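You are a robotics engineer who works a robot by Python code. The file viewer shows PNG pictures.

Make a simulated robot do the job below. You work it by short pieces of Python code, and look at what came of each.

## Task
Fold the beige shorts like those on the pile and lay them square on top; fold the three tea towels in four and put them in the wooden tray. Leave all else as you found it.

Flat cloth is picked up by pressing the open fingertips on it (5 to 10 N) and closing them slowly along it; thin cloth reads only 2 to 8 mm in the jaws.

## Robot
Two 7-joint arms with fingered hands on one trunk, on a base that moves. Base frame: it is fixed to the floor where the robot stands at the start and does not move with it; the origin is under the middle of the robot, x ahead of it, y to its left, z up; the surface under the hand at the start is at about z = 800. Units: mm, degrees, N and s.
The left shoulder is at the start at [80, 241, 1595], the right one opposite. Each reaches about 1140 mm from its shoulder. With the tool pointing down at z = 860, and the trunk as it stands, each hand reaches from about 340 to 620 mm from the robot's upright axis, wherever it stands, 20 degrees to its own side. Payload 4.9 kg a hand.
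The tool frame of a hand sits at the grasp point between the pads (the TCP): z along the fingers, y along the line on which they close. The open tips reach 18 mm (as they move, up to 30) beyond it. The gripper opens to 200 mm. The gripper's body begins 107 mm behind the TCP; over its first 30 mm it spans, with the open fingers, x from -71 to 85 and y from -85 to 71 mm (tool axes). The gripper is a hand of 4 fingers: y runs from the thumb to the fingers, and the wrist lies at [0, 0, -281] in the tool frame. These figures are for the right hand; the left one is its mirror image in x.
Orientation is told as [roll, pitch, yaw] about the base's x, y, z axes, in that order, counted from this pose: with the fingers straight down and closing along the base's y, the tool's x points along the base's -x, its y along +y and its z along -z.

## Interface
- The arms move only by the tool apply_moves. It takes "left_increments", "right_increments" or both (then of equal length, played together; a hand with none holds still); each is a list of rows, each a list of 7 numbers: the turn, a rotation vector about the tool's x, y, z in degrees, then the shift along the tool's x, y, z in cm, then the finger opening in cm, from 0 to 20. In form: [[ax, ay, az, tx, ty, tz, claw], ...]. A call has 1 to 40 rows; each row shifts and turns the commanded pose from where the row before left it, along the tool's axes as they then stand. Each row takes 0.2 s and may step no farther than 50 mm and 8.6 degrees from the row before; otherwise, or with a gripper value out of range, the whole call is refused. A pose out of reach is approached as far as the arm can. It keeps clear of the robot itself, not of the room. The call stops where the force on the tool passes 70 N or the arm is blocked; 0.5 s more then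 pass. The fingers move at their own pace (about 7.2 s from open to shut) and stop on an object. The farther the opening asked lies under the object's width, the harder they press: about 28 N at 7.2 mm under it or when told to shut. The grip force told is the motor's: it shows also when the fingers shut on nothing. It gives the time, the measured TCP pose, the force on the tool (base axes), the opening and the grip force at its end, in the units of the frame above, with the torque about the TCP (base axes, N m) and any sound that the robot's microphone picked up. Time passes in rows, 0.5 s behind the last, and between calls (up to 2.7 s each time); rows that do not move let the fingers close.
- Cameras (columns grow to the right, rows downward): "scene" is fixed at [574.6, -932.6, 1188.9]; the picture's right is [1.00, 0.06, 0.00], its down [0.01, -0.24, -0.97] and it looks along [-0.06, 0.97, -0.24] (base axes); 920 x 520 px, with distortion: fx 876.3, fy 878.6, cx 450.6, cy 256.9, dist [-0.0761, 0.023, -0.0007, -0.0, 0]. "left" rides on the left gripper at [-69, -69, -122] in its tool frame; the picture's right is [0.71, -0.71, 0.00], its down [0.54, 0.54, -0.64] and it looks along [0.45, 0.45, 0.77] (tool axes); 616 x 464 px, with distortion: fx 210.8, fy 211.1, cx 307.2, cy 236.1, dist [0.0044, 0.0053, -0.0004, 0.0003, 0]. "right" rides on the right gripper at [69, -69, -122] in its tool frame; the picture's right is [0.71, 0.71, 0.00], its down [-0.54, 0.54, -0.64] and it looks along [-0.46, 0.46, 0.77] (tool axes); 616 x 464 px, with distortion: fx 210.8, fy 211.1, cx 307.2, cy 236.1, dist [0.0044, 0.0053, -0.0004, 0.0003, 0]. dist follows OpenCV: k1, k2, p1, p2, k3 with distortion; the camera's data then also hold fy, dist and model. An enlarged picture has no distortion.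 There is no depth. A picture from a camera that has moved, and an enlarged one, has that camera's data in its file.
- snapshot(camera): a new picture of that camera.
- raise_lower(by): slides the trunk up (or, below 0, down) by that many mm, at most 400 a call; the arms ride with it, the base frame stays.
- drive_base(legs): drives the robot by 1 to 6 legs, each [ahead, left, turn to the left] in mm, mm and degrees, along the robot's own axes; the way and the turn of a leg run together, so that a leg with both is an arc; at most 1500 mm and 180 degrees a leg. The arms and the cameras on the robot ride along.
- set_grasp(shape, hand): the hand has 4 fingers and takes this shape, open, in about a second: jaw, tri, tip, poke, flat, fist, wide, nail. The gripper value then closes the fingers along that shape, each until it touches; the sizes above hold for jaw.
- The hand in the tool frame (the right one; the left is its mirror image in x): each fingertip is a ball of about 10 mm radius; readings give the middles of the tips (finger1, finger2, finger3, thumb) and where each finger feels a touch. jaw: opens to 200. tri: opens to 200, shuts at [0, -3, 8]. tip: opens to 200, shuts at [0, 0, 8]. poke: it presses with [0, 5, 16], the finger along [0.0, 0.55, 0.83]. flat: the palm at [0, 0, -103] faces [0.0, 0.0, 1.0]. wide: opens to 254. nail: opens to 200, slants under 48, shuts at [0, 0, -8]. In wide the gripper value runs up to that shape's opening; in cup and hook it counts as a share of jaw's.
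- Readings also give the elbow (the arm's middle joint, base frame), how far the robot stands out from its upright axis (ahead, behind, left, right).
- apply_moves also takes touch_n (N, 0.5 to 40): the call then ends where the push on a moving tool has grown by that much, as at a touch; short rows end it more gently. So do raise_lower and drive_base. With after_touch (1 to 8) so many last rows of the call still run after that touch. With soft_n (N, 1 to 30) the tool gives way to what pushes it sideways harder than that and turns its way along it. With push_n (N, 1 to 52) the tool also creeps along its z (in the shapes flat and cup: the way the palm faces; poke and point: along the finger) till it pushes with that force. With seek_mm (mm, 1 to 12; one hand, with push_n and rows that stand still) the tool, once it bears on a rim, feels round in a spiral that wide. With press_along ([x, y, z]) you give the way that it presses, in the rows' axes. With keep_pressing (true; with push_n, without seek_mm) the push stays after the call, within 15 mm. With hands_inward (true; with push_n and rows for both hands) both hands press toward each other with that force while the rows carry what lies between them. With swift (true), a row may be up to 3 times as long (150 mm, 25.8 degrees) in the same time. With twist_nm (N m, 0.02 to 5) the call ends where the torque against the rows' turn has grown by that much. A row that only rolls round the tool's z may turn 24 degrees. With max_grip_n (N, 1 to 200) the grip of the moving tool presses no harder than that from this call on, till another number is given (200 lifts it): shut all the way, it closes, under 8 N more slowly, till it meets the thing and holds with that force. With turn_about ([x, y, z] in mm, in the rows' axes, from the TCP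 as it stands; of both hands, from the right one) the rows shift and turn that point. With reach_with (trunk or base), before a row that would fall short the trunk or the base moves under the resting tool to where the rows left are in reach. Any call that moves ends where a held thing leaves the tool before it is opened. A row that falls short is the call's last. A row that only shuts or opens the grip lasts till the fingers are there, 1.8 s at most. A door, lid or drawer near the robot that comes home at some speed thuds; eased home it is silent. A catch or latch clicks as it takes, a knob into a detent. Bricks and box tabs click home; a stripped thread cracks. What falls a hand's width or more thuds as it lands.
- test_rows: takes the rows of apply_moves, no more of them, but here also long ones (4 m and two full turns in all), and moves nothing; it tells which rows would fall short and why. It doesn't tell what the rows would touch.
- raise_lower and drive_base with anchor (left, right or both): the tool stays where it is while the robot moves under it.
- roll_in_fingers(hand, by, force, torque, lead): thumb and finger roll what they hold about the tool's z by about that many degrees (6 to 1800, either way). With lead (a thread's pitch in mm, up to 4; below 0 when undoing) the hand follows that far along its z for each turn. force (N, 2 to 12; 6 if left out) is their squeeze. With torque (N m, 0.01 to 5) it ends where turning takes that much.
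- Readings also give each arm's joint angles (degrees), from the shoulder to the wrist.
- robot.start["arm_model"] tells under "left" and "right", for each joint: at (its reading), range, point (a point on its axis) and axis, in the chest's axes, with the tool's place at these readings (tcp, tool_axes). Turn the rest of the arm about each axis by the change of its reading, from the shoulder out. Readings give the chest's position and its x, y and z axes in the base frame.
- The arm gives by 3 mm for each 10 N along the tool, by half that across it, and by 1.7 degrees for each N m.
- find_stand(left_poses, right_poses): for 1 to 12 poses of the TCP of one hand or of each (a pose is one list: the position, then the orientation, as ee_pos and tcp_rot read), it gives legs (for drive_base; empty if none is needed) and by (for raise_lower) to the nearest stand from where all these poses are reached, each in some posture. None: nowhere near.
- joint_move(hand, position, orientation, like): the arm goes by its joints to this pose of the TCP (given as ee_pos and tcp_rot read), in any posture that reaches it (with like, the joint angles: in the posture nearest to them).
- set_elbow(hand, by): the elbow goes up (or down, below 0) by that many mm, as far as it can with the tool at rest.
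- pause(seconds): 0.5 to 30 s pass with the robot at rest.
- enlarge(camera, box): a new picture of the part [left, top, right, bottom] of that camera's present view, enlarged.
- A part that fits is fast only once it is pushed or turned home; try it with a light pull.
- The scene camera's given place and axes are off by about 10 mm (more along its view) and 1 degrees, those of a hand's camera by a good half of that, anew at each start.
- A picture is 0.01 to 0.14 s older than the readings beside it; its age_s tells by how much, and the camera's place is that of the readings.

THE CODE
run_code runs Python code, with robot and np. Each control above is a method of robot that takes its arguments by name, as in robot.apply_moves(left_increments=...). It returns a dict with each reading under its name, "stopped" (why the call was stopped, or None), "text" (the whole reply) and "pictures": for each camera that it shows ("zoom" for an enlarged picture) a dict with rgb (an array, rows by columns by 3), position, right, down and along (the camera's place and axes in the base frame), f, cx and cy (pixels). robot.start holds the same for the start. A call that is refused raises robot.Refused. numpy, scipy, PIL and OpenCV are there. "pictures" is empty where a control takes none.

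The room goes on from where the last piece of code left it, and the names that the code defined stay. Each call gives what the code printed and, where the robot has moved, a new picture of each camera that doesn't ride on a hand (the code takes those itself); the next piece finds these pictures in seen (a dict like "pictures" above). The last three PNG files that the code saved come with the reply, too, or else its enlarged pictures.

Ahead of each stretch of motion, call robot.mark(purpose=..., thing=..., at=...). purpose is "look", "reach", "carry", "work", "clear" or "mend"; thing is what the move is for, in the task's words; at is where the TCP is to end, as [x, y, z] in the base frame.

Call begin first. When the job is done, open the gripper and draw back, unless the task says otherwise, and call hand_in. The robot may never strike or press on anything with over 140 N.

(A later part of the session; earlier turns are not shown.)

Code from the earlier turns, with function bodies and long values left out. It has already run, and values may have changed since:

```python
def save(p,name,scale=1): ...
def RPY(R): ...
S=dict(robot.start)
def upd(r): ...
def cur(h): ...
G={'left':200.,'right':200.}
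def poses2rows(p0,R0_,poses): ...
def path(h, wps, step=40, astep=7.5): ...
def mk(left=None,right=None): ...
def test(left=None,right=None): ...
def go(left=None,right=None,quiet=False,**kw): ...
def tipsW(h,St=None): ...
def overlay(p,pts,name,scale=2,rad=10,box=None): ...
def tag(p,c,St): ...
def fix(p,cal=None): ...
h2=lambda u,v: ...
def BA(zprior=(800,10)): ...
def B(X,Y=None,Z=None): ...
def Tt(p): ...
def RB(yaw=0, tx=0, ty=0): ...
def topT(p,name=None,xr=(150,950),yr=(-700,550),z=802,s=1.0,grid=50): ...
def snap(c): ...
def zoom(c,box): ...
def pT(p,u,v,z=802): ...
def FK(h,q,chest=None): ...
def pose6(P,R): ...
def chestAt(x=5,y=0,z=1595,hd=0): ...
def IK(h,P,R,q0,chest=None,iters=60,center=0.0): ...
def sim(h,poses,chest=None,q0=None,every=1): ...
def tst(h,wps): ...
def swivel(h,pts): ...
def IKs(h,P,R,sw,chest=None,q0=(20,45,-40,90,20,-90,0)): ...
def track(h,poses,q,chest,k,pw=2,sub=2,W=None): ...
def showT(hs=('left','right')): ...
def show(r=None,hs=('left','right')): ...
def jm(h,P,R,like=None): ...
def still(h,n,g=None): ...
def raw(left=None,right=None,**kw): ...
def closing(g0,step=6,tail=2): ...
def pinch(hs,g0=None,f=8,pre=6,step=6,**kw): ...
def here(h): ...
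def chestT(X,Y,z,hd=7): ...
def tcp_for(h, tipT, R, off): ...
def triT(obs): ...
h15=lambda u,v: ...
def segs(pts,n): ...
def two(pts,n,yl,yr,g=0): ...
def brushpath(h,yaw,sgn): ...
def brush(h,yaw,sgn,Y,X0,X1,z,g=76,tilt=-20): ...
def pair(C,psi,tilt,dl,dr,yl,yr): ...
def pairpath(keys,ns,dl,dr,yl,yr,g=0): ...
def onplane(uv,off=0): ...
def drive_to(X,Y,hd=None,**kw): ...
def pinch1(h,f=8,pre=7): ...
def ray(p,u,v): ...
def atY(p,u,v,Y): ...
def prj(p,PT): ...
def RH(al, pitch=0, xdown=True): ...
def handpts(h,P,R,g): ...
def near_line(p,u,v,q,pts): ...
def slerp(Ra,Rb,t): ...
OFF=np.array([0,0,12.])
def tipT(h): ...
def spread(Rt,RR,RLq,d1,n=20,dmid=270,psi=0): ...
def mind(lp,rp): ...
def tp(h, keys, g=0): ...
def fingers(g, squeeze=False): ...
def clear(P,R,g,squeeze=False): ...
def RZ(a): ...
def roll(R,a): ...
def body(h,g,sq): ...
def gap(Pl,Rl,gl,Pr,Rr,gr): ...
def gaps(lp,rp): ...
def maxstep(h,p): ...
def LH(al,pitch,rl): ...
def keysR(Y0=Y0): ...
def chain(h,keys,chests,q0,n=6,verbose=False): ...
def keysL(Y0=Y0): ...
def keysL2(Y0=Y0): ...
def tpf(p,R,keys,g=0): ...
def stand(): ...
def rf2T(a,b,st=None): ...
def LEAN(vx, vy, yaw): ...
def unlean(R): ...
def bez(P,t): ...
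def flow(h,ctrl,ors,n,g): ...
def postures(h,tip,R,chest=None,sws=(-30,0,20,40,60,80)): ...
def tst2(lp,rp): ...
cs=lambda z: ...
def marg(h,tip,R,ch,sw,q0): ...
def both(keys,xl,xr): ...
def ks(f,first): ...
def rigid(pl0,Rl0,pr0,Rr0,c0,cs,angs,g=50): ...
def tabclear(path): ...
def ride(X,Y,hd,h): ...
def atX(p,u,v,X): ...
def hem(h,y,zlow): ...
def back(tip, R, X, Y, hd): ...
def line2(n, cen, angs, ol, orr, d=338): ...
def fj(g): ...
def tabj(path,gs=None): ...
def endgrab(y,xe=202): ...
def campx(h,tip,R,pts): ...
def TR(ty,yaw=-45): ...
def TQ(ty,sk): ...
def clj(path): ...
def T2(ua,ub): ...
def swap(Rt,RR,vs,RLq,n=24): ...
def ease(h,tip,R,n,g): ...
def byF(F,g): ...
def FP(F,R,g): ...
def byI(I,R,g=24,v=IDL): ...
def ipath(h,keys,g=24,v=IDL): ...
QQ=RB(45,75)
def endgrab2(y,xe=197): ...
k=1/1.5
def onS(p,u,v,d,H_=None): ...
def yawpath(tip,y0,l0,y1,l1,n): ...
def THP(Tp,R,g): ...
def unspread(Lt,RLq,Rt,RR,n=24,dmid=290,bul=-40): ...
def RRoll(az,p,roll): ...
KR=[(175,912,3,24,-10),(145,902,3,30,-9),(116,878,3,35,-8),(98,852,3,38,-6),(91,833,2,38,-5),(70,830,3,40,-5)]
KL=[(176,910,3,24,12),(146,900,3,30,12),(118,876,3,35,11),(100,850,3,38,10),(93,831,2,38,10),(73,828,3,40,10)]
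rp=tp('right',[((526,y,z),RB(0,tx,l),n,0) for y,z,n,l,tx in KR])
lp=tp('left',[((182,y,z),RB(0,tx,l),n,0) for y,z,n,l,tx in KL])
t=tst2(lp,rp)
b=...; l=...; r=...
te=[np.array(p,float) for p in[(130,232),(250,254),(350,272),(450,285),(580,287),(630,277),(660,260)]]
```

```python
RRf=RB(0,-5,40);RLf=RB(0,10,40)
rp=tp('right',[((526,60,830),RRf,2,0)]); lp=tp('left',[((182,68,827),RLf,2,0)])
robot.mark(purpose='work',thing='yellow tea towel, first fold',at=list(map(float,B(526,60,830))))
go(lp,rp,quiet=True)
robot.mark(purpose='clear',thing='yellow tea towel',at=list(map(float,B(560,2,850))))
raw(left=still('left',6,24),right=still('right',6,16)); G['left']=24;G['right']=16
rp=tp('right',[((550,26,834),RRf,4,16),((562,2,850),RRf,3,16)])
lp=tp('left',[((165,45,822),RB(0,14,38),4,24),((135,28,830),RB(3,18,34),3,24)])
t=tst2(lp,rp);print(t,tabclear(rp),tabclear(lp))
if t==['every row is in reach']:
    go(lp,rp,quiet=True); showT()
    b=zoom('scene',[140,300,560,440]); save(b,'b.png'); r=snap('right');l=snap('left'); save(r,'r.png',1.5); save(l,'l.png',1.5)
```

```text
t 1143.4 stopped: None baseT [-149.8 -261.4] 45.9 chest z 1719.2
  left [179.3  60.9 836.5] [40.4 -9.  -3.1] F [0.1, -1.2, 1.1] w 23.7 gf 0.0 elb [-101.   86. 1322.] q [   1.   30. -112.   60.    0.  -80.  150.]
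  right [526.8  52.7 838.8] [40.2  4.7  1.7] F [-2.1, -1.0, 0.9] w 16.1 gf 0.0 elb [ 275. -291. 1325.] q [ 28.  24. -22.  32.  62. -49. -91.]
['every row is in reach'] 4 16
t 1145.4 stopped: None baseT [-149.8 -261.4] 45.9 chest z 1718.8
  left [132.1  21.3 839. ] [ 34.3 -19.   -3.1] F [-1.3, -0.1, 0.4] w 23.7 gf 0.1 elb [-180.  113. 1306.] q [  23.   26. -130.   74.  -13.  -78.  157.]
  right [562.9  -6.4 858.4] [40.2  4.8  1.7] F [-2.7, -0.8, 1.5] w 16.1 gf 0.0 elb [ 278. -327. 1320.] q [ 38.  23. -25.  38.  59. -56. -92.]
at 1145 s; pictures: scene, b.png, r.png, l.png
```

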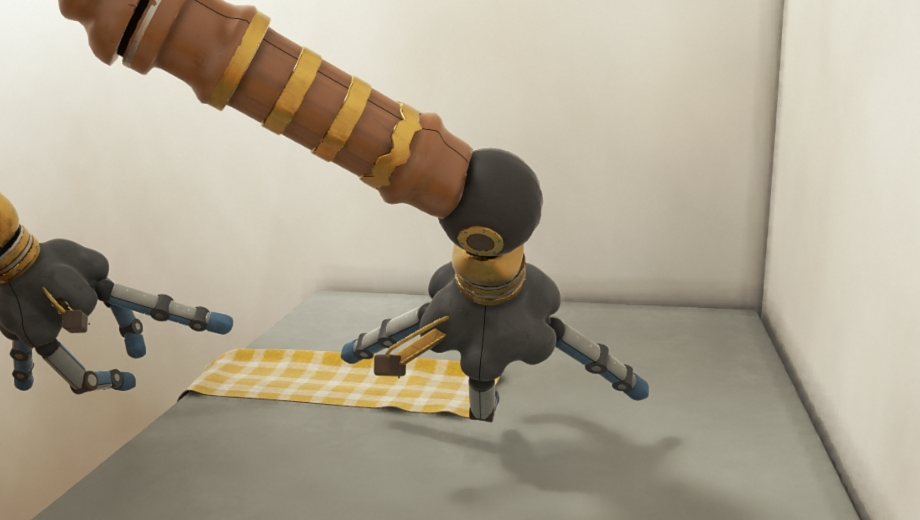

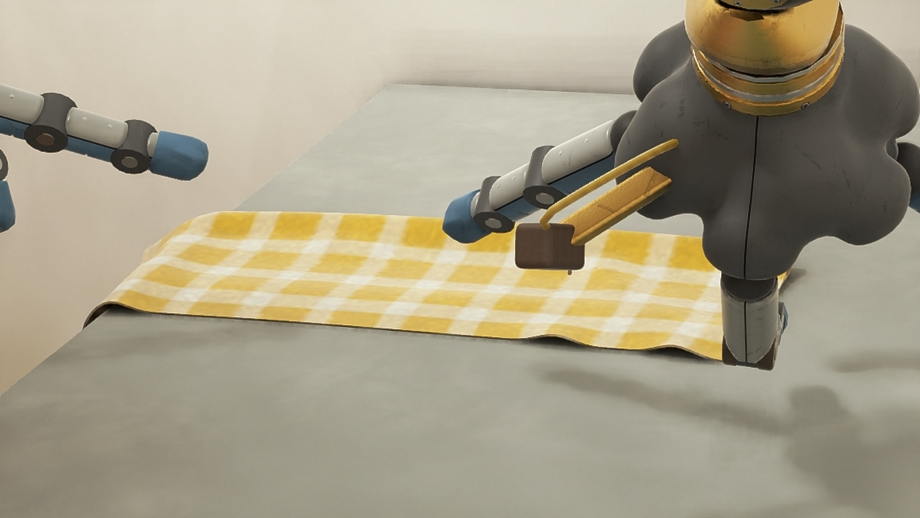

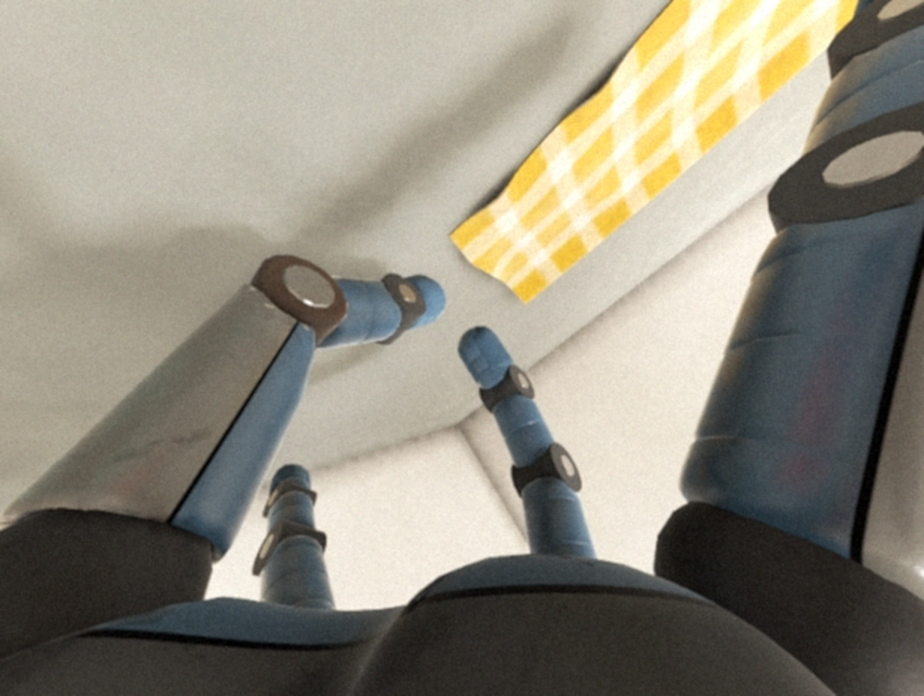

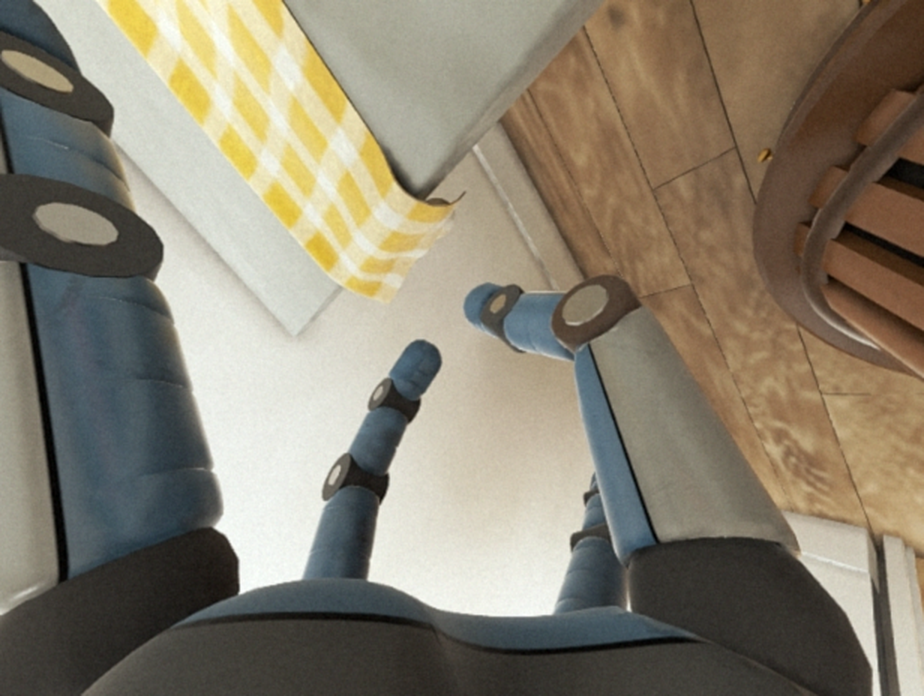

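```python
a=zoom('left',[160,60,340,220]); c=zoom('scene',[160,325,280,415]); save(a,'a.png',1.5); save(c,'c.png')
print([pT(b,u,v,806).round() for u,v in[(125,308),(300,322),(450,335),(620,349),(715,358)]])
print([pT(r,u*k,v*k,z).round() for u,v,z in[(450,236,808),(527,303,820)]])
```

```text
[array([218.,  21., 806.]), array([316.,  19., 806.]), array([397.,  16., 806.]), array([485.,  14., 806.]), array([533.,  11., 806.])]
[array([540.,  10., 808.]), array([551., 135., 820.])]
at 1145 s; pictures: a.png, c.png
```

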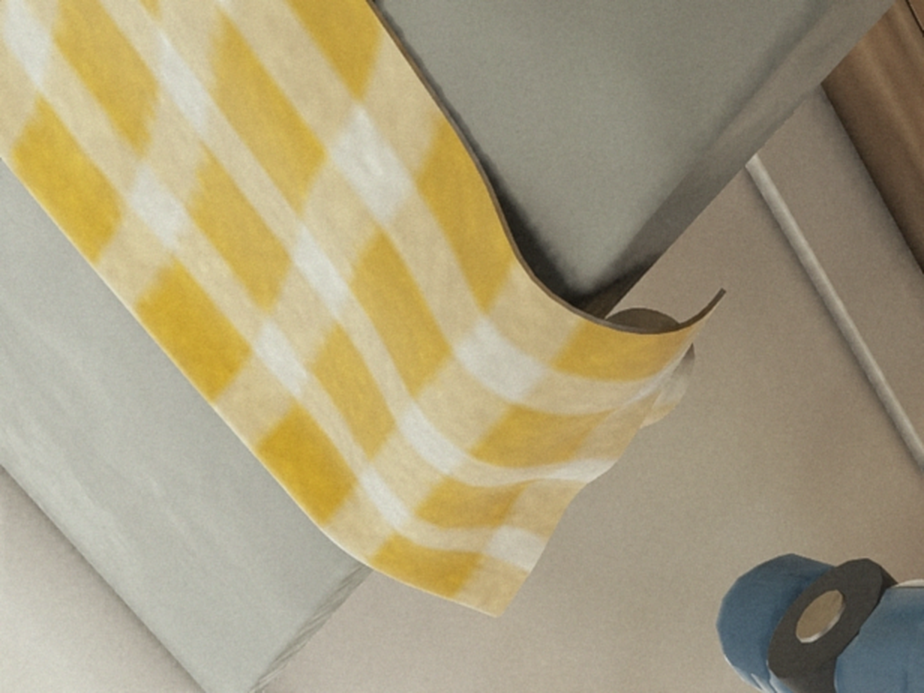

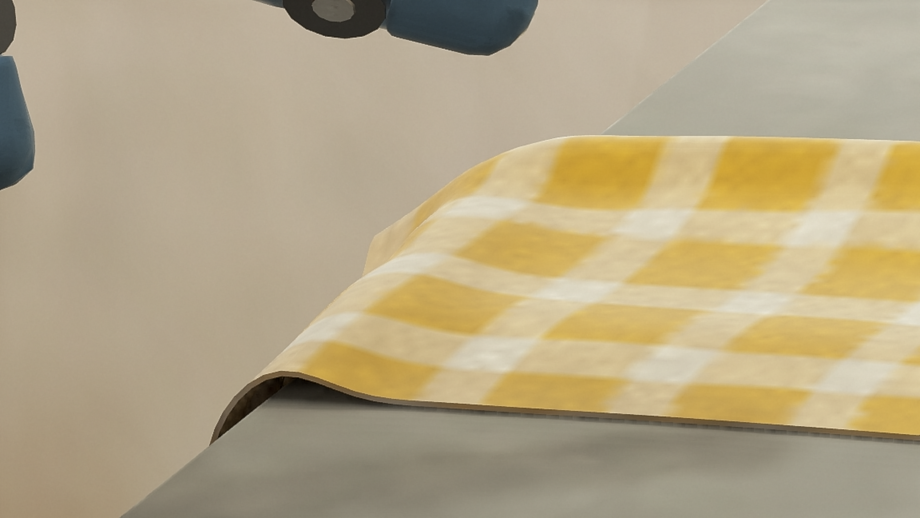

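```python
te=[np.array(p,float) for p in[(212,440),(235,395),(280,372),(330,385),(400,403),(600,415),(915,438)]]
for u,v in[(375,3),(440,105),(505,235),(560,298),(640,331),(700,316)]: print('top',near_line(a,u*k,v*k,c,te))
print(triT([(a,497*k,616*k),(c,373,236)]))
print(Tt(a['position']))
for X in (197,185,175): print(X,atX(a,612*k,315*k,X).round(),atX(a,690*k,346*k,X).round(),atX(a,724*k,290*k,X).round())
for z in (800,790,780): print(z,pT(a,612*k,315*k,z).round(),pT(a,650*k,310*k,z).round(),pT(a,690*k,346*k,z).round())
d=zoom('right',[280,100,420,220]); save(d,'d.png',1.5)
```

```text
top (np.float64(0.09038286299912093), array([252.,  28., 801.]))
top (np.float64(0.11502912079249172), array([235.,  28., 801.]))
top (np.float64(0.0163256814598243), array([216.,  33., 801.]))
top (np.float64(0.06136799822426311), array([201.,  27., 804.]))
top (np.float64(0.03614209052768984), array([190.,  28., 792.]))
top (np.float64(4.729932649554966), array([188.,  22., 789.]))
(array([164., 152., 787.]), array([0.7, 0.7]))
[ 169.8 -106.7  919.6]
197 [197.  36. 788.] [197. 131. 682.] [197.  72. 719.]
185 [185. -18. 838.] [185.  38. 773.] [185.   6. 793.]
175 [175. -64. 879.] [175. -38. 849.] [175. -50. 854.]
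800 [194.  23. 800.] [190.  15. 800.] [182.  11. 800.]
790 [196.  34. 790.] [192.  25. 790.] [183.  21. 790.]
780 [199.  45. 780.] [194.  35. 780.] [184.  31. 780.]
at 1145 s; pictures: d.png
```

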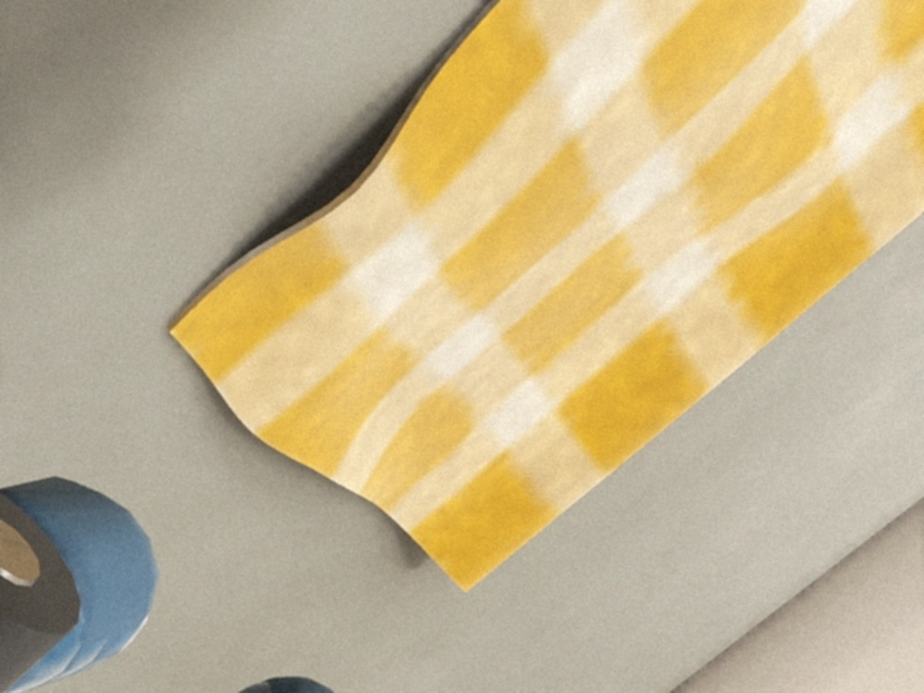

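```python
pt,pR=back((500,-720,1105),RB(-10,15,10),80,-320,0); print(pt.round(),np.round(unlean(pR)))
pt=pt+np.array([0,0,60])
robot.mark(purpose='reach',thing='near end of the folded yellow tea towel',at=list(map(float,B(120,100,795))))
upd(robot.set_grasp(shape='jaw',hand='left')); G['left']=200; showT(('left',))
n=20
lp=ease('left',(118,100,858),QQ,n,96)
p0=tipT('right');R0r=cur('right')[1];rp=[]
for i in range(1,n+1):
    t=i/n;t=0.5*t+0.5*(1-np.cos(np.pi*t))/2
    p=bez([p0,np.array((560,-60,1080.)),pt],t);Q=slerp(R0r,pR,t);rp.append((B(p)-Q@OFF,Q,16))
print(tst2(lp,rp),maxstep('left',lp),maxstep('right',rp),tabj(lp,[max(96,200-5.6*(i+1)) for i in range(n)]),clj(rp))
```

```text
[ 430. -238. 1105.] [ 3. 18. 36.]
t 1146.3 stopped: None baseT [-149.8 -261.4] 45.9 chest z 1718.8
  left [131.9  21.1 839.1] [ 34.3 -19.   -3.1] F [-1.3, -0.2, 0.4] w 191.1 gf 0.1 elb [-180.  113. 1306.] q [  23.   26. -129.   74.  -13.  -78.  157.]
['left hand would fall short: row 8, 9, 10, 11, 12, 13, 14, 15, 16, 17 (row 8: joint 3, 7 at its end (1 is at the shoulder); short by 6.0 mm and 6.0 degrees; another posture of the arm reaches the last pose; with reach_with the robot looks for a place from which the rows are in reach)'] (7, np.float64(6.8)) (27, np.float64(2.9)) 38 {'near': 159, 'far': 277, 'right': 488, 'left': 159, 'pile': 219, 'back': 236, 'lwall': 462}
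at 1146 s; pictures: scene
```

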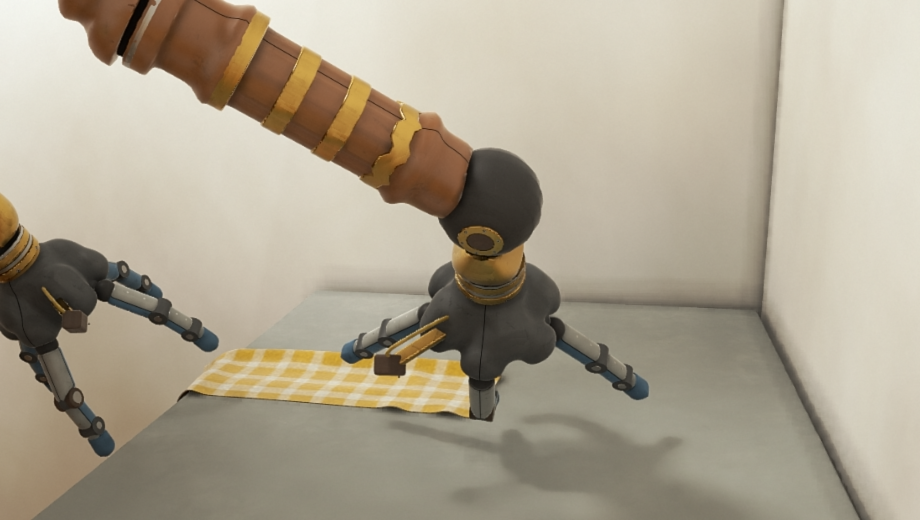

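```python
best=None
for mid,Rm in[((118,74,930),RB(20,35,5)),((120,70,900),RB(10,45,8)),((120,70,900),RB(0,55,10)),((120,74,960),RB(20,35,5))]:
    lp=tp('left',[(mid,Rm,9,96),((118,100,858),QQ,11,96)])
    t=tst2(lp,rp);print(t,maxstep('left',lp),tabj(lp,[max(96,200-5.6*(i+1)) for i in range(n)])); q=sim('left',lp,every=9)
    if best is None and t==['every row is in reach']: best=lp
```

```text
['left hand would fall short: row 8, 9, 10, 11, 12, 13, 14, 15, 16, 17, 18, 19, 20 (row 8: joint 3, 7 at its end (1 is at the shoulder); short by 13.0 mm and 5.0 degrees; another posture of the arm reaches the last pose; with reach_with the robot looks for a place from which the rows are in reach)'] (13, np.float64(4.6)) 42
left [130.  27. 851.] err 0 0 q [  28.   29. -134.   79.  -12.  -76.  160.] elbT [-188.  140. 1315.]
left [111.  76. 933.] err 27 4 q [  60.   45. -144.  100.   -6.  -40.  168.] elbT [-330.  251. 1381.]
left [107.  98. 868.] err 16 8 q [  97.   25. -144.   62.  160.  -29.  -15.] elbT [-385.   78. 1301.]
left [106. 100. 861.] err 11 11 q [  97.   25. -144.   61.  160.  -32.  -14.] elbT [-383.   77. 1300.]
['left hand would fall short: row 5, 6, 7, 8, 9, 10, 11, 12, 13, 14, 15, 16, 17, 18, 19, 20 (row 5: joint 3, 7 at its end (1 is at the shoulder); short by 5.0 mm and 2.0 degrees; another posture of the arm reaches the last pose; with reach_with the robot looks for a place from which the rows are in reach)'] (10, np.float64(4.5)) 43
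left [130.  26. 847.] err 0 0 q [  27.   29. -134.   78.  -13.  -75.  161.] elbT [-187.  138. 1315.]
left [111.  72. 904.] err 66 6 q [  60.   39. -142.   88.  -21.  -30.  168.] elbT [-317.  214. 1350.]
left [107.  97. 865.] err 18 3 q [ 101.   20. -145.   51.   -8.   40.  149.] elbT [-357.   48. 1287.]
left [106. 100. 861.] err 11 2 q [ 101.   19. -145.   48.   -6.   44.  149.] elbT [-349.   43. 1284.]
['left hand would fall short: row 4, 5, 6, 7, 8, 9, 10, 11, 12, 13, 14, 15, 16, 17, 18, 19, 20 (row 4: joint 3, 7 at its end (1 is at the shoulder); short by 5.0 mm and 2.0 degrees; another posture of the arm reaches the last pose; with reach_with the robot looks for a place from which the rows are in reach)'] (10, np.float64(5.0)) 44
left [129.  26. 847.] err 0 0 q [  27.   29. -135.   78.  -14.  -75.  161.] elbT [-186.  138. 1315.]
left [110.  71. 903.] err 67 8 q [  80.   33. -145.   81.  -44.   -9.  163.] elbT [-376.  151. 1326.]
left [107.  97. 865.] err 17 3 q [  99.   20. -145.   50.   -6.   41.  146.] elbT [-354.   50. 1287.]
left [106. 100. 861.] err 11 2 q [ 100.   19. -145.   48.   -6.   44.  149.] elbT [-349.   43. 1284.]
['left hand would fall short: row 8, 9, 10, 11, 12, 13, 14, 15, 16, 17, 18, 19, 20 (row 8: joint 3, 7 at its end (1 is at the shoulder); short by 8.0 mm and 2.0 degrees; another posture of the arm reaches the last pose; with reach_with the robot looks for a place from which the rows are in reach)'] (16, np.float64(4.6)) 42
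left [130.  27. 854.] err 0 0 q [  28.   30. -134.   80.  -11.  -76.  160.] elbT [-188.  142. 1316.]
left [112.  76. 960.] err 25 3 q [  59.   48. -144.  105.   -6.  -43.  169.] elbT [-328.  268. 1395.]
left [107.  98. 871.] err 19 9 q [  98.   26. -144.   64.  156.  -28.  -11.] elbT [-388.   78. 1302.]
left [106. 100. 861.] err 15 12 q [  98.   25. -144.   63.  156.  -30.  -10.] elbT [-386.   76. 1301.]
at 1146 s; pictures: scene
```

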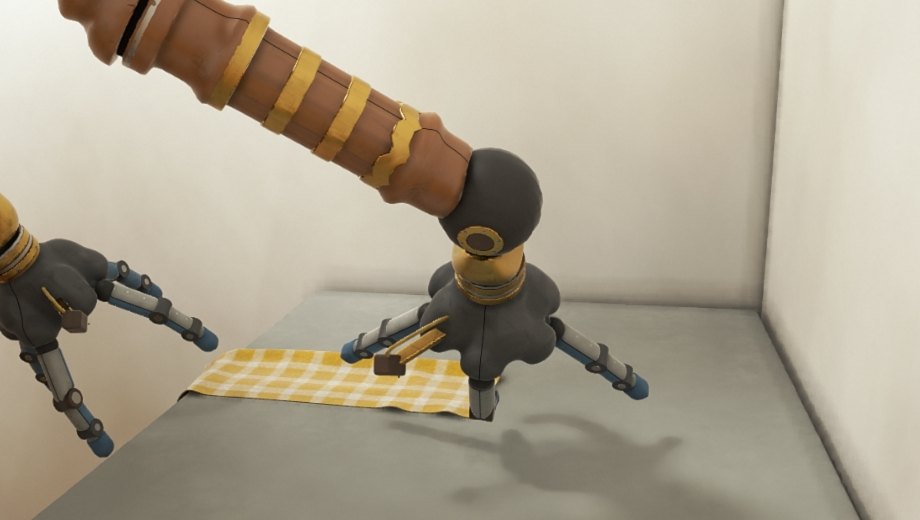

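```python
postures('left',(118,100,858),QQ,sws=(-60,-40,-20,0,20,40,60))
print('low');postures('left',(204,100,824),QQ,chest=chestT(-150,-261,1660,46),sws=(-60,-40,-20,0,20,40,60))
print('now');postures('left',tipT('left'),cur('left')[1],sws=(-60,-40,-20,0,20,40,60))
```

```text
 sw -60 -60 [ 94. -22. -30.  54.  57. -82.  -9.] [-153. -110. 1291.]
 sw -60 -60 [  94.  -22.  -30.   54. -123.   82.  171.] [-153. -110. 1291.]
 sw -40 -40 [ 71. -18. -27.  54.  74. -73.  -5.] [-206. -121. 1282.]
 sw -40 -53 [  87.  -20.  -29.   53. -117.   79.  172.] [-172. -113. 1287.]
 sw -20 -20 [ 43. -15. -17.  54.  91. -64.  -4.] [-260. -114. 1276.]
 sw 0 0 [  7. -13.  -0.  54. 110. -55.  -6.] [-308.  -88. 1274.]
 sw 0 7 [ -7. -13.   7.  53. -62.  52. 172.] [-323.  -74. 1275.]
 sw 20 20 [-29. -15.  17.  54. 131. -47. -12.] [-346.  -48. 1276.]
 sw 20 20 [-29. -15.  17.  54. -49.  47. 168.] [-345.  -48. 1276.]
 sw 40 40 [-58. -18.  27.  54. 157. -41. -23.] [-367.    2. 1282.]
 sw 40 40 [-58. -18.  27.  54. -23.  41. 157.] [-367.    2. 1282.]
 sw 60 45 [-64. -19.  28.  54. 164. -40. -26.] [-370.   16. 1284.]
 sw 60 60 [-81. -22.  30.  54.   6.  40. 143.] [-370.   56. 1291.]
low
 sw -60 -60 [ 86. -23. -40.  56.  67. -70.  -3.] [-151. -130. 1237.]
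 sw -40 -40 [ 66. -17. -39.  56.  83. -60.   0.] [-207. -124. 1224.]
 sw -20 -20 [ 37. -12. -28.  56. 101. -51.  -0.] [-259. -100. 1215.]
 sw 0 0 [-10. -10.   0.  56. 122. -41.  -5.] [-300.  -59. 1212.]
 sw 0 6 [-26. -10.  10.  56. -51.  39. 172.] [-309.  -44. 1213.]
 sw 20 20 [-57. -12.  29.  56. 148. -35. -16.] [-326.   -7. 1215.]
 sw 20 20 [-57. -12.  29.  56. -32.  35. 164.] [-325.   -7. 1215.]
 sw 40 31 [-75. -15.  36.  56. 164. -32. -25.] [-332.   22. 1219.]
 sw 40 40 [-87. -17.  39.  56.  -0.  32. 147.] [-332.   50. 1224.]
 sw 60 31 [-75. -15.  36.  56. 164. -32. -24.] [-332.   24. 1219.]
 sw 60 60 [-107.  -23.   40.   56.   32.   35.  129.] [-320.  104. 1237.]
now
 sw -60 -60 [ 40. -31. -50.  73. -74. -32. 104.] [-253. -245. 1321.]
 sw -60 -60 [ 40. -31. -50.  73. 106.  32. -76.] [-253. -245. 1321.]
 sw -40 -40 [ 23. -22. -51.  73. -64. -43. 111.] [-290. -182. 1294.]
 sw -40 -40 [ 23. -22. -51.  73. 116.  43. -69.] [-290. -182. 1294.]
 sw -20 -20 [ -3. -13. -42.  73. -54. -54. 119.] [-304. -108. 1277.]
 sw -20 -20 [ -3. -13. -42.  73. 126.  54. -61.] [-304. -108. 1277.]
 sw 0 0 [-62.  -8.  -0.  73. -43. -63. 129.] [-294.  -31. 1271.]
 sw 0 0 [-62.  -8.  -0.  73. 137.  63. -51.] [-294.  -31. 1271.]
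 sw 20 13 [-107.  -11.   33.   73.  -36.  -68.  136.] [-274.   16. 1273.]
 sw 20 13 [-107.  -11.   33.   73.  144.   68.  -44.] [-274.   16. 1273.]
 sw 40 13 [-107.  -11.   33.   74.  -35.  -68.  136.] [-275.   17. 1273.]
 sw 40 13 [-107.  -11.   33.   74.  145.   68.  -44.] [-275.   17. 1273.]
 sw 60 13 [-107.  -11.   33.   74.  -35.  -68.  136.] [-275.   18. 1273.]
 sw 60 13 [-107.  -11.   33.   74.  145.   68.  -44.] [-275.   18. 1273.]
at 1146 s; pictures: none, as the robot has not moved
```

```python
t=tst2(None,rp);print(t)
if t==['every row is in reach']:
    robot.mark(purpose='clear',thing='right hand, away from the yellow tea towel',at=list(map(float,B(pt))))
    go(None,rp,quiet=True)
    robot.mark(purpose='reach',thing='near end of the folded yellow tea towel',at=list(map(float,B(130,100,795))))
    upd(robot.raise_lower(by=-60,anchor='left')); showT()
    for mid,Rm,end in[((118,80,900),RB(20,35,5),(125,100,797)),((135,90,900),RB(20,35,5),(135,100,797)),((135,90,880),RB(15,30,0),(135,100,797)),((130,100,920),RB(10,30,0),(135,100,797))]:
        lp=tp('left',[(mid,Rm,10,96),(end,QQ,11,96)])
        t=tst2(lp,None);print(t,maxstep('left',lp),tabj(lp,[max(96,200-5.6*(i+1)) for i in range(21)])); q=sim('left',lp,every=10)
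```

```text
['every row is in reach']
t 1153.3 stopped: None baseT [-149.8 -261.4] 45.9 chest z 1659.9
  left [131.6  21.3 840. ] [ 34.3 -19.   -3.1] F [-1.1, 0.3, -0.5] w 199.8 gf 0.1 elb [-183.  148. 1260.] q [  27.   30. -133.   86.  -11.  -86.  155.]
  right [ 427.1 -241.1 1115.6] [ 12.7 -12.8  34.1] F [-1.8, -0.5, 2.2] w 16.1 gf 0.0 elb [  30. -347. 1214.] q [  60.  -11.  -19.  131.   15. -114. -114.]
['left hand would fall short: row 9, 10, 11, 12, 13, 14, 15, 16, 17, 18, 19, 20, 21 (row 9: joint 3 at its end (1 is at the shoulder); short by 7.0 mm and 3.0 degrees; another posture of the arm reaches the last pose; with reach_with the robot looks for a place from which the rows are in reach)'] (10, np.float64(4.4)) 42
left [130.  27. 847.] err 0 0 q [  31.   33. -135.   90.  -10.  -83.  157.] elbT [-193.  168. 1269.]
left [111.  81. 900.] err 22 3 q [  61.   48. -144.  104.   -6.  -42.  168.] elbT [-338.  265. 1336.]
left [113. 100. 800.] err 9 1 q [  98.   19. -144.   48.   -3.   43.  148.] elbT [-348.   45. 1225.]
['left hand would fall short: row 12, 13, 14, 15, 16, 17, 18, 19, 20, 21 (row 12: joint 3 at its end (1 is at the shoulder); short by 10.0 mm and 4.0 degrees; another posture of the arm reaches the last pose; with reach_with the robot looks for a place from which the rows are in reach)'] (10, np.float64(4.4)) 38
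left [131.  28. 847.] err 0 0 q [  31.   33. -135.   89.  -10.  -83.  157.] elbT [-193.  168. 1269.]
left [128.  90. 900.] err 9 0 q [  67.   45. -145.  104.   -8.  -39.  163.] elbT [-365.  240. 1321.]
left [123. 100. 800.] err 4 1 q [  93.   20. -145.   50.    6.   41.  143.] elbT [-346.   59. 1228.]
['left hand would fall short: row 14, 15, 16, 17, 18, 19, 20, 21 (row 14: joint 3 at its end (1 is at the shoulder); short by 7.0 mm and 4.0 degrees; another posture of the arm reaches the last pose; with reach_with the robot looks for a place from which the rows are in reach)'] (9, np.float64(4.9)) 40
left [131.  28. 845.] err 0 0 q [  31.   33. -135.   89.   -9.  -82.  156.] elbT [-192.  168. 1270.]
left [128.  91. 882.] err 0 0 q [  56.   50. -144.  101.   -1.  -36.  166.] elbT [-318.  281. 1348.]
left [123. 100. 800.] err 9 8 q [ 102.   22. -145.   60.  158.  -32.  -15.] elbT [-374.   54. 1233.]
['left hand would fall short: row 14, 15, 16, 17, 18, 19, 20, 21 (row 14: joint 3 at its end (1 is at the shoulder); short by 6.0 mm and 3.0 degrees; another posture of the arm reaches the last pose; with reach_with the robot looks for a place from which the rows are in reach)'] (12, np.float64(5.1)) 43
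left [131.  29. 849.] err 0 0 q [  31.   34. -135.   90.   -9.  -83.  156.] elbT [-192.  171. 1271.]
left [124. 100. 919.] err 0 0 q [  56.   55. -144.  107.    1.  -38.  162.] elbT [-322.  304. 1374.]
left [123. 100. 800.] err 10 9 q [ 101.   22. -145.   60.  159.  -32.  -15.] elbT [-375.   58. 1234.]
at 1153 s; pictures: scene
```

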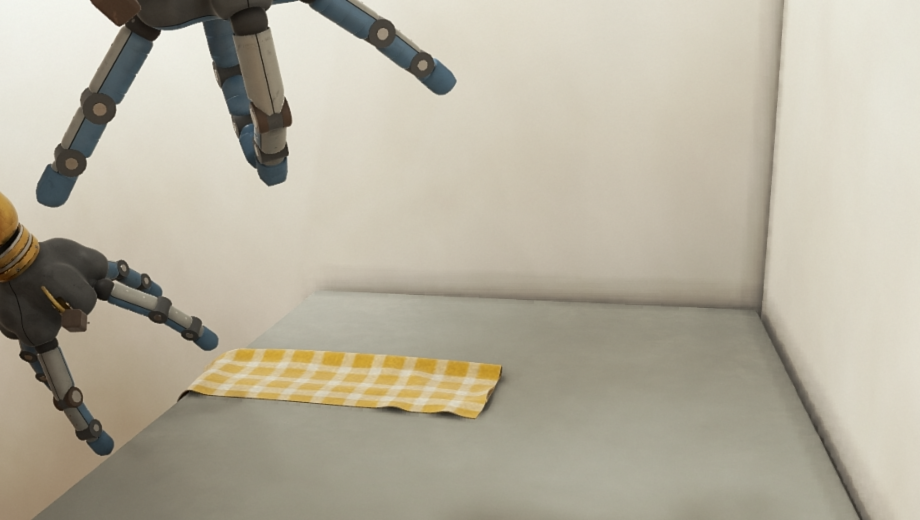

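```python
def eg(y,Q):
    K=[(220,781,3,96),(220,781,1,96),(209,789,3,82),(197,797,2,70),(191,805,3,54),(190,819,3,40),(190,830,2,34),(203,830,2,26),(203,829,1,20)]
    return [((x,y,z),Q,n_,g_) for x,z,n_,g_ in K]
for name,keys in [
 ('a',[((165,95,900),RB(15,30,0),9,96),((160,100,860),RB(35,60,0),6,96),((165,100,783),QQ,5,96)]),
 ('b',[((200,100,950),RB(20,30,0),9,96),((165,100,900),RB(40,68,0),7,96),((160,100,783),QQ,4,96)]),
 ('c',[((140,110,860),RB(-20,40,5),9,96),((150,100,790),RB(-45,75),9,96),((165,100,783),RB(-45,75),2,96)]),
 ('d',[((165,95,900),RB(15,30,0),9,96),((160,100,860),RB(35,55,0),6,96),((165,100,783),RB(45,68),5,96)]),
 ]:
    lp=tp('left',keys+eg(100,keys[-1][1]))
    t=tst2(lp[:40],None);print(name,t,maxstep('left',lp),tabj(lp[:20],[max(96,200-5.6*(i+1)) for i in range(20)])); q=sim('left',lp,every=10)
```

```text
a ['left hand would fall short: row 14, 15, 16, 17, 18, 19, 20 (row 14: joint 3, 7 at its end (1 is at the shoulder); short by 7.0 mm and 5.0 degrees; another posture of the arm reaches the last pose; with reach_with the robot looks for a place from which the rows are in reach)'] (18, np.float64(6.0)) 25
left [135.  29. 848.] err 0 0 q [  31.   33. -134.   90.   -9.  -82.  156.] elbT [-192.  170. 1271.]
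left [156.  97. 896.] err 0 0 q [  63.   46. -142.  100.   -4.  -31.  164.] elbT [-345.  254. 1327.]
left [172. 100. 785.] err 0 0 q [  77.   15. -130.   42.    8.   41.  143.] elbT [-294.   55. 1221.]
left [181. 100. 805.] err 0 0 q [  83.   17. -136.   50.    9.   37.  142.] elbT [-315.   61. 1224.]
left [191. 100. 832.] err 0 0 q [  87.   20. -141.   58.   11.   31.  140.] elbT [-337.   69. 1229.]
b ['left hand would fall short: row 14, 15, 16, 17, 18, 19, 20 (row 14: joint 3 at its end (1 is at the shoulder); short by 4.0 mm and 2.0 degrees; another posture of the arm reaches the last pose; with reach_with the robot looks for a place from which the rows are in reach)'] (30, np.float64(6.1)) 27
left [139.  30. 854.] err 0 0 q [  31.   33. -134.   90.   -8.  -83.  156.] elbT [-192.  171. 1271.]
left [182. 100. 945.] err 0 0 q [  64.   46. -138.  105.    3.  -35.  160.] elbT [-348.  256. 1330.]
left [168. 100. 785.] err 0 0 q [  76.   16. -132.   43.   11.   42.  141.] elbT [-297.   59. 1223.]
left [181. 100. 805.] err 0 0 q [  81.   18. -136.   50.   11.   37.  140.] elbT [-314.   65. 1225.]
left [191. 100. 832.] err 0 0 q [  85.   20. -141.   58.   13.   31.  139.] elbT [-336.   74. 1230.]
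c ['left hand would fall short: row 7, 8, 10, 11, 12, 13, 14, 15, 16, 17, 18 (row 7: joint 3 at its end (1 is at the shoulder); short by 10.0 mm and 4.0 degrees; another posture of the arm reaches the last pose; with reach_with the robot looks for a place from which the rows are in reach)'] (18, np.float64(4.6)) 25
left [132.  31. 843.] err 0 0 q [  29.   34. -136.   89.  -10.  -82.  156.] elbT [-188.  172. 1273.]
left [133. 107. 852.] err 24 2 q [  79.   36. -145.   90.  -16.  -20.  110.] elbT [-388.  167. 1278.]
left [172. 100. 785.] err 46 15 q [  61.   31. -145.   69.  -88.  -33.  169.] elbT [-306.  162. 1260.]
left [181. 100. 805.] err 38 13 q [  64.   31. -145.   72.  -90.  -30.  169.] elbT [-317.  161. 1260.]
left [191. 100. 832.] err 36 11 q [  64.   32. -144.   75.  -91.  -29.  169.] elbT [-321.  168. 1264.]
d ['left hand would fall short: row 15, 16, 17, 18, 19, 20 (row 15: joint 3 at its end (1 is at the shoulder); short by 7.0 mm and 5.0 degrees; another posture of the arm reaches the last pose; with reach_with the robot looks for a place from which the rows are in reach)'] (18, np.float64(5.3)) 20
left [135.  29. 848.] err 0 0 q [  31.   33. -134.   90.   -9.  -82.  156.] elbT [-192.  170. 1271.]
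left [156.  97. 896.] err 0 0 q [  61.   47. -141.  100.   -2.  -33.  164.] elbT [-336.  260. 1331.]
left [172. 100. 787.] err 0 0 q [  78.   22. -140.   55.   24.   28.  134.] elbT [-324.   89. 1233.]
left [182. 100. 807.] err 0 0 q [  81.   23. -141.   60.   24.   24.  132.] elbT [-338.   93. 1236.]
left [192. 100. 833.] err 0 0 q [  78.   26. -143.   67.   38.   21.  122.] elbT [-347.  116. 1245.]
at 1153 s; pictures: scene
```

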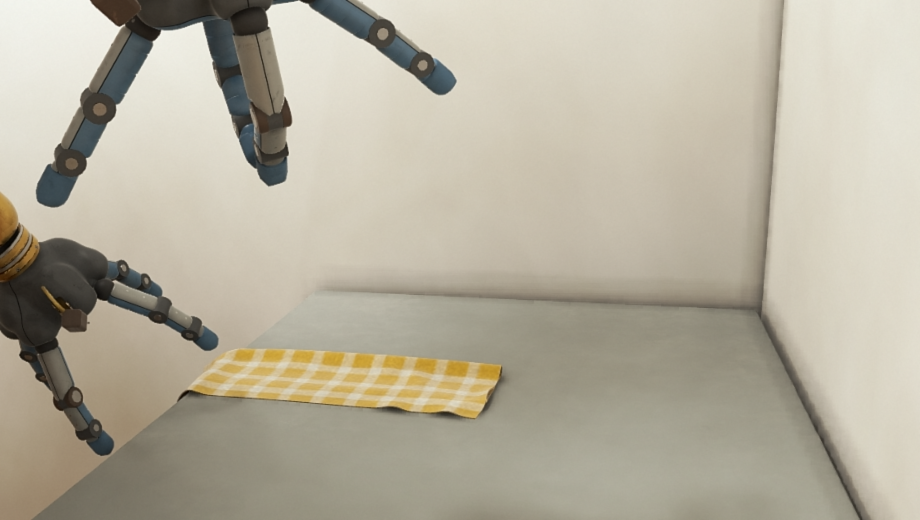

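```python
ok=None
for name,keys in [
 ('a',[((135,150,850),RB(15,30,5),8,96),((140,175,790),RB(38,66,0),8,96),((165,100,781),QQ,5,96)]),
 ('b',[((135,180,860),RB(15,30,0),8,96),((140,210,790),RB(40,70,0),8,96),((168,100,781),QQ,5,96)]),
 ('c',[((135,130,830),RB(15,35,5),8,96),((140,140,775),RB(38,68,0),8,96),((170,100,781),QQ,5,96)]),
 ]:
    lp=tp('left',keys+eg(100,QQ)[:3])
    t=tst2(lp,None);print(name,t,maxstep('left',lp),tabj(lp[:21],[max(96,200-5.6*(i+1)) for i in range(21)])); q=sim('left',lp,every=7)
```

```text
a ['every row is in reach'] (18, np.float64(5.5)) 24
left [131.  37. 843.] err 0 0 q [  31.   34. -135.   89.   -9.  -81.  157.] elbT [-194.  174. 1272.]
left [129. 149. 860.] err 0 0 q [  51.   52. -142.   96.    1.  -39.  165.] elbT [-287.  296. 1361.]
left [129. 172. 803.] err 0 0 q [  96.   25. -139.   65.  -26.   19.  164.] elbT [-384.   83. 1242.]
left [172. 100. 784.] err 0 0 q [ 101.    9. -133.   42.  -23.   43.  155.] elbT [-290.    9. 1214.]
left [197. 100. 792.] err 0 0 q [  97.    7. -128.   43.  -25.   41.  156.] elbT [-278.    8. 1213.]
b ['every row is in reach'] (23, np.float64(5.9)) 21
left [131.  41. 844.] err 0 0 q [  32.   35. -136.   90.   -8.  -81.  157.] elbT [-196.  179. 1275.]
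left [129. 180. 870.] err 0 0 q [  51.   57. -141.   95.   10.  -30.  161.] elbT [-289.  319. 1389.]
left [128. 206. 804.] err 0 0 q [  84.   27. -132.   58.  -10.   26.  156.] elbT [-363.  117. 1249.]
left [174. 100. 784.] err 0 0 q [  87.   11. -129.   41.   -9.   42.  149.] elbT [-291.   30. 1217.]
left [197. 100. 792.] err 0 0 q [  85.   10. -124.   43.  -13.   40.  151.] elbT [-282.   26. 1216.]
c ['every row is in reach'] (17, np.float64(5.2)) 19
left [131.  35. 840.] err 0 0 q [  31.   34. -136.   89.   -9.  -81.  157.] elbT [-194.  172. 1271.]
left [128. 129. 840.] err 0 0 q [  57.   47. -144.   93.  -11.  -35.  168.] elbT [-315.  262. 1330.]
left [129. 139. 787.] err 0 0 q [  91.   25. -143.   61.    2.   22.  140.] elbT [-370.   88. 1240.]
left [175. 100. 784.] err 0 0 q [  80.   13. -128.   41.   -0.   42.  146.] elbT [-290.   43. 1219.]
left [197. 100. 792.] err 0 0 q [  78.   12. -124.   43.   -3.   39.  147.] elbT [-282.   40. 1218.]
at 1153 s; pictures: scene
```

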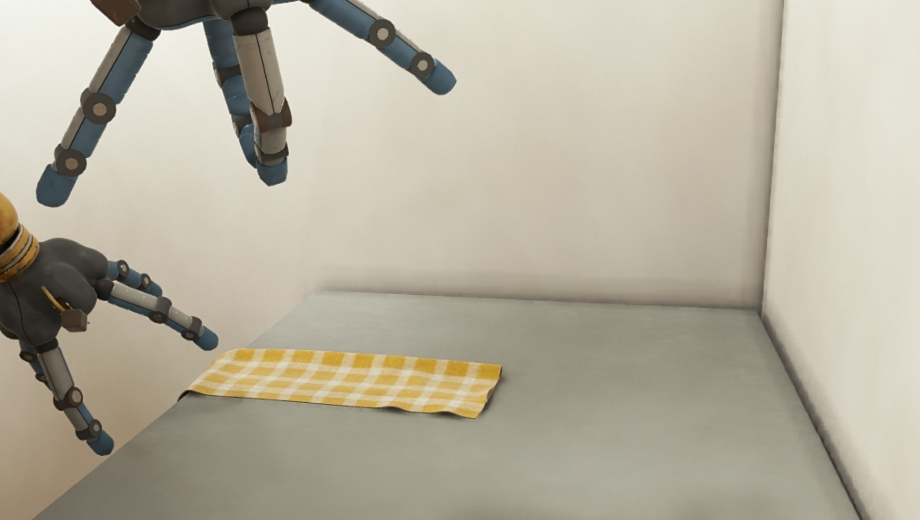

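```python
tw=[]
for Y in np.linspace(28,165,15):
    f=np.clip((Y-60)/80,0,1)
    tw+=[(X,Y,808+18*f) for X in np.linspace(200,330,14)]
    a0=np.array((200,Y,808+18*f));a1=np.array((184-20*f,Y,772+15*f));tw+=[a0+(a1-a0)*t for t in np.linspace(0,1,5)]
tw=np.array(tw)
def twc(lp): return [round(np.linalg.norm(Tt(P+fj(max(96,200-5.6*max(0,i-1)))@R.T)[:,None]-tw[None],axis=2).min()-12) for i,(P,R,g) in enumerate(lp)]
lp=tp('left',[((125,150,865),RB(15,30,5),9,96),((125,170,790),RB(38,66,0),9,96),((160,100,784),QQ,5,96)])
t=tst2(lp,None);c_=twc(lp);print(t,c_)
```

```text
['every row is in reach'] [57, 63, 62, 55, 51, 51, 56, 65, 71, 67, 64, 60, 57, 54, 51, 48, 44, 39, 38, 31, 22, 17, 12]
at 1153 s; pictures: scene
```

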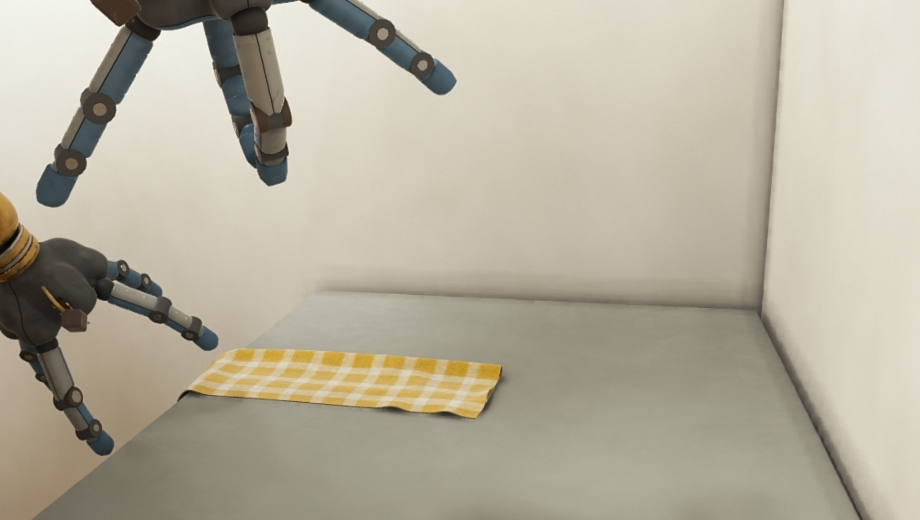

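```python
robot.mark(purpose='reach',thing='near end of the folded yellow tea towel',at=list(map(float,B(160,100,784))))
go(lp,None,quiet=True); showT(('left',))
l=snap('left');save(l,'l.png',1.5); c=zoom('scene',[100,300,320,450]); save(c,'c.png')
eg_=endgrab2(100); print(len(eg_),tst2(eg_,None),tabj(eg_,[x[2] for x in eg_]))
```

```text
t 1158.4 stopped: None baseT [-149.8 -261.4] 45.9 chest z 1659.8
  left [147.3 100.1 786.6] [-69.  -43.1  75.5] F [2.4, -2.2, -1.1] w 96.6 gf 0.0 elb [-322.   52. 1223.] q [  89.   17. -140.   46.    6.   41.  143.]
27 ['every row is in reach'] -12
at 1158 s; pictures: scene, l.png, c.png
```

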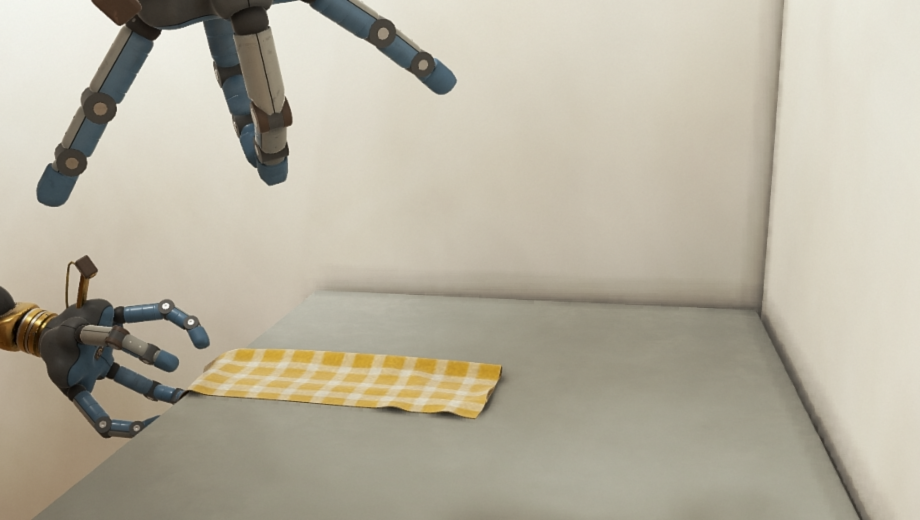

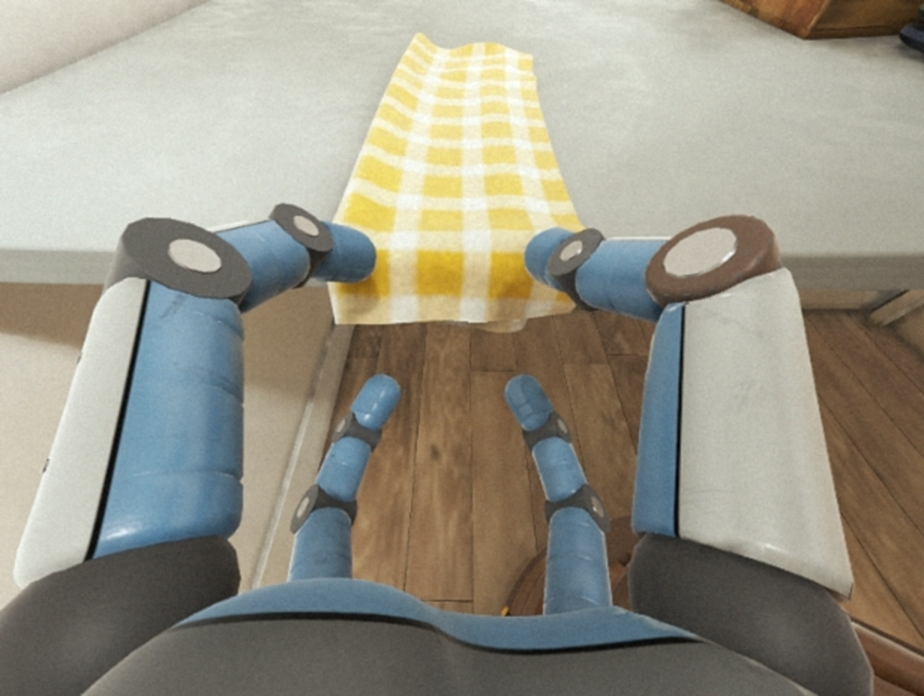

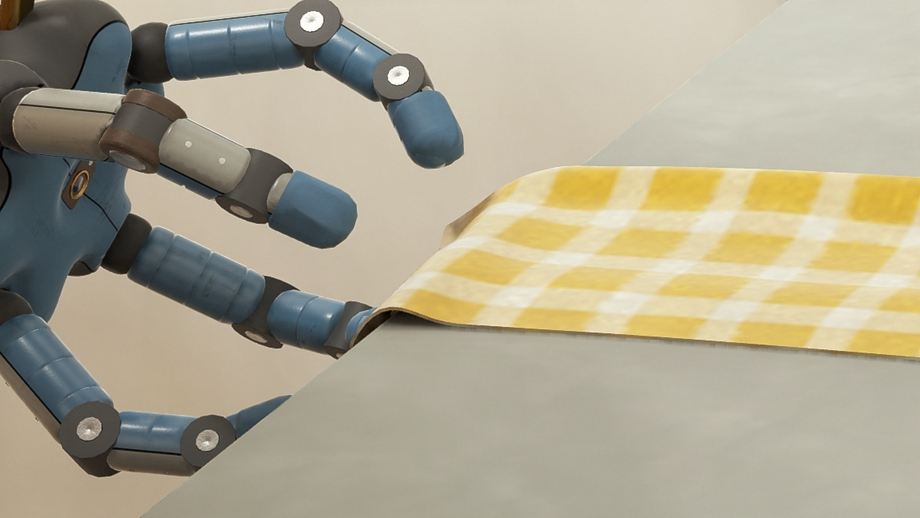

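```python
robot.mark(purpose='reach',thing='near end of the folded yellow tea towel',at=list(map(float,B(203,100,829))))
go(eg_[:23],None,quiet=True); showT(('left',)); print(S['left_fingertips'])
l=snap('left');save(l,'l.png',1.5); c=zoom('scene',[100,300,320,450]); save(c,'c.png')
```

```text
t 1164.1 stopped: None baseT [-149.8 -261.4] 45.9 chest z 1659.3
  left [192.3 100.4 832.6] [-69.  -43.1  75.4] F [0.8, -2.7, -1.9] w 23.2 gf 16.9 elb [-339.   71. 1229.] q [  88.   20. -142.   59.   12.   31.  139.]
[[-11.1, -3.4, 1.4], [2.7, 12.5, 2.9], [11.5, 1.8, 3.1], [0.2, -14.5, 4.8]]
at 1164 s; pictures: scene, l.png, c.png
```

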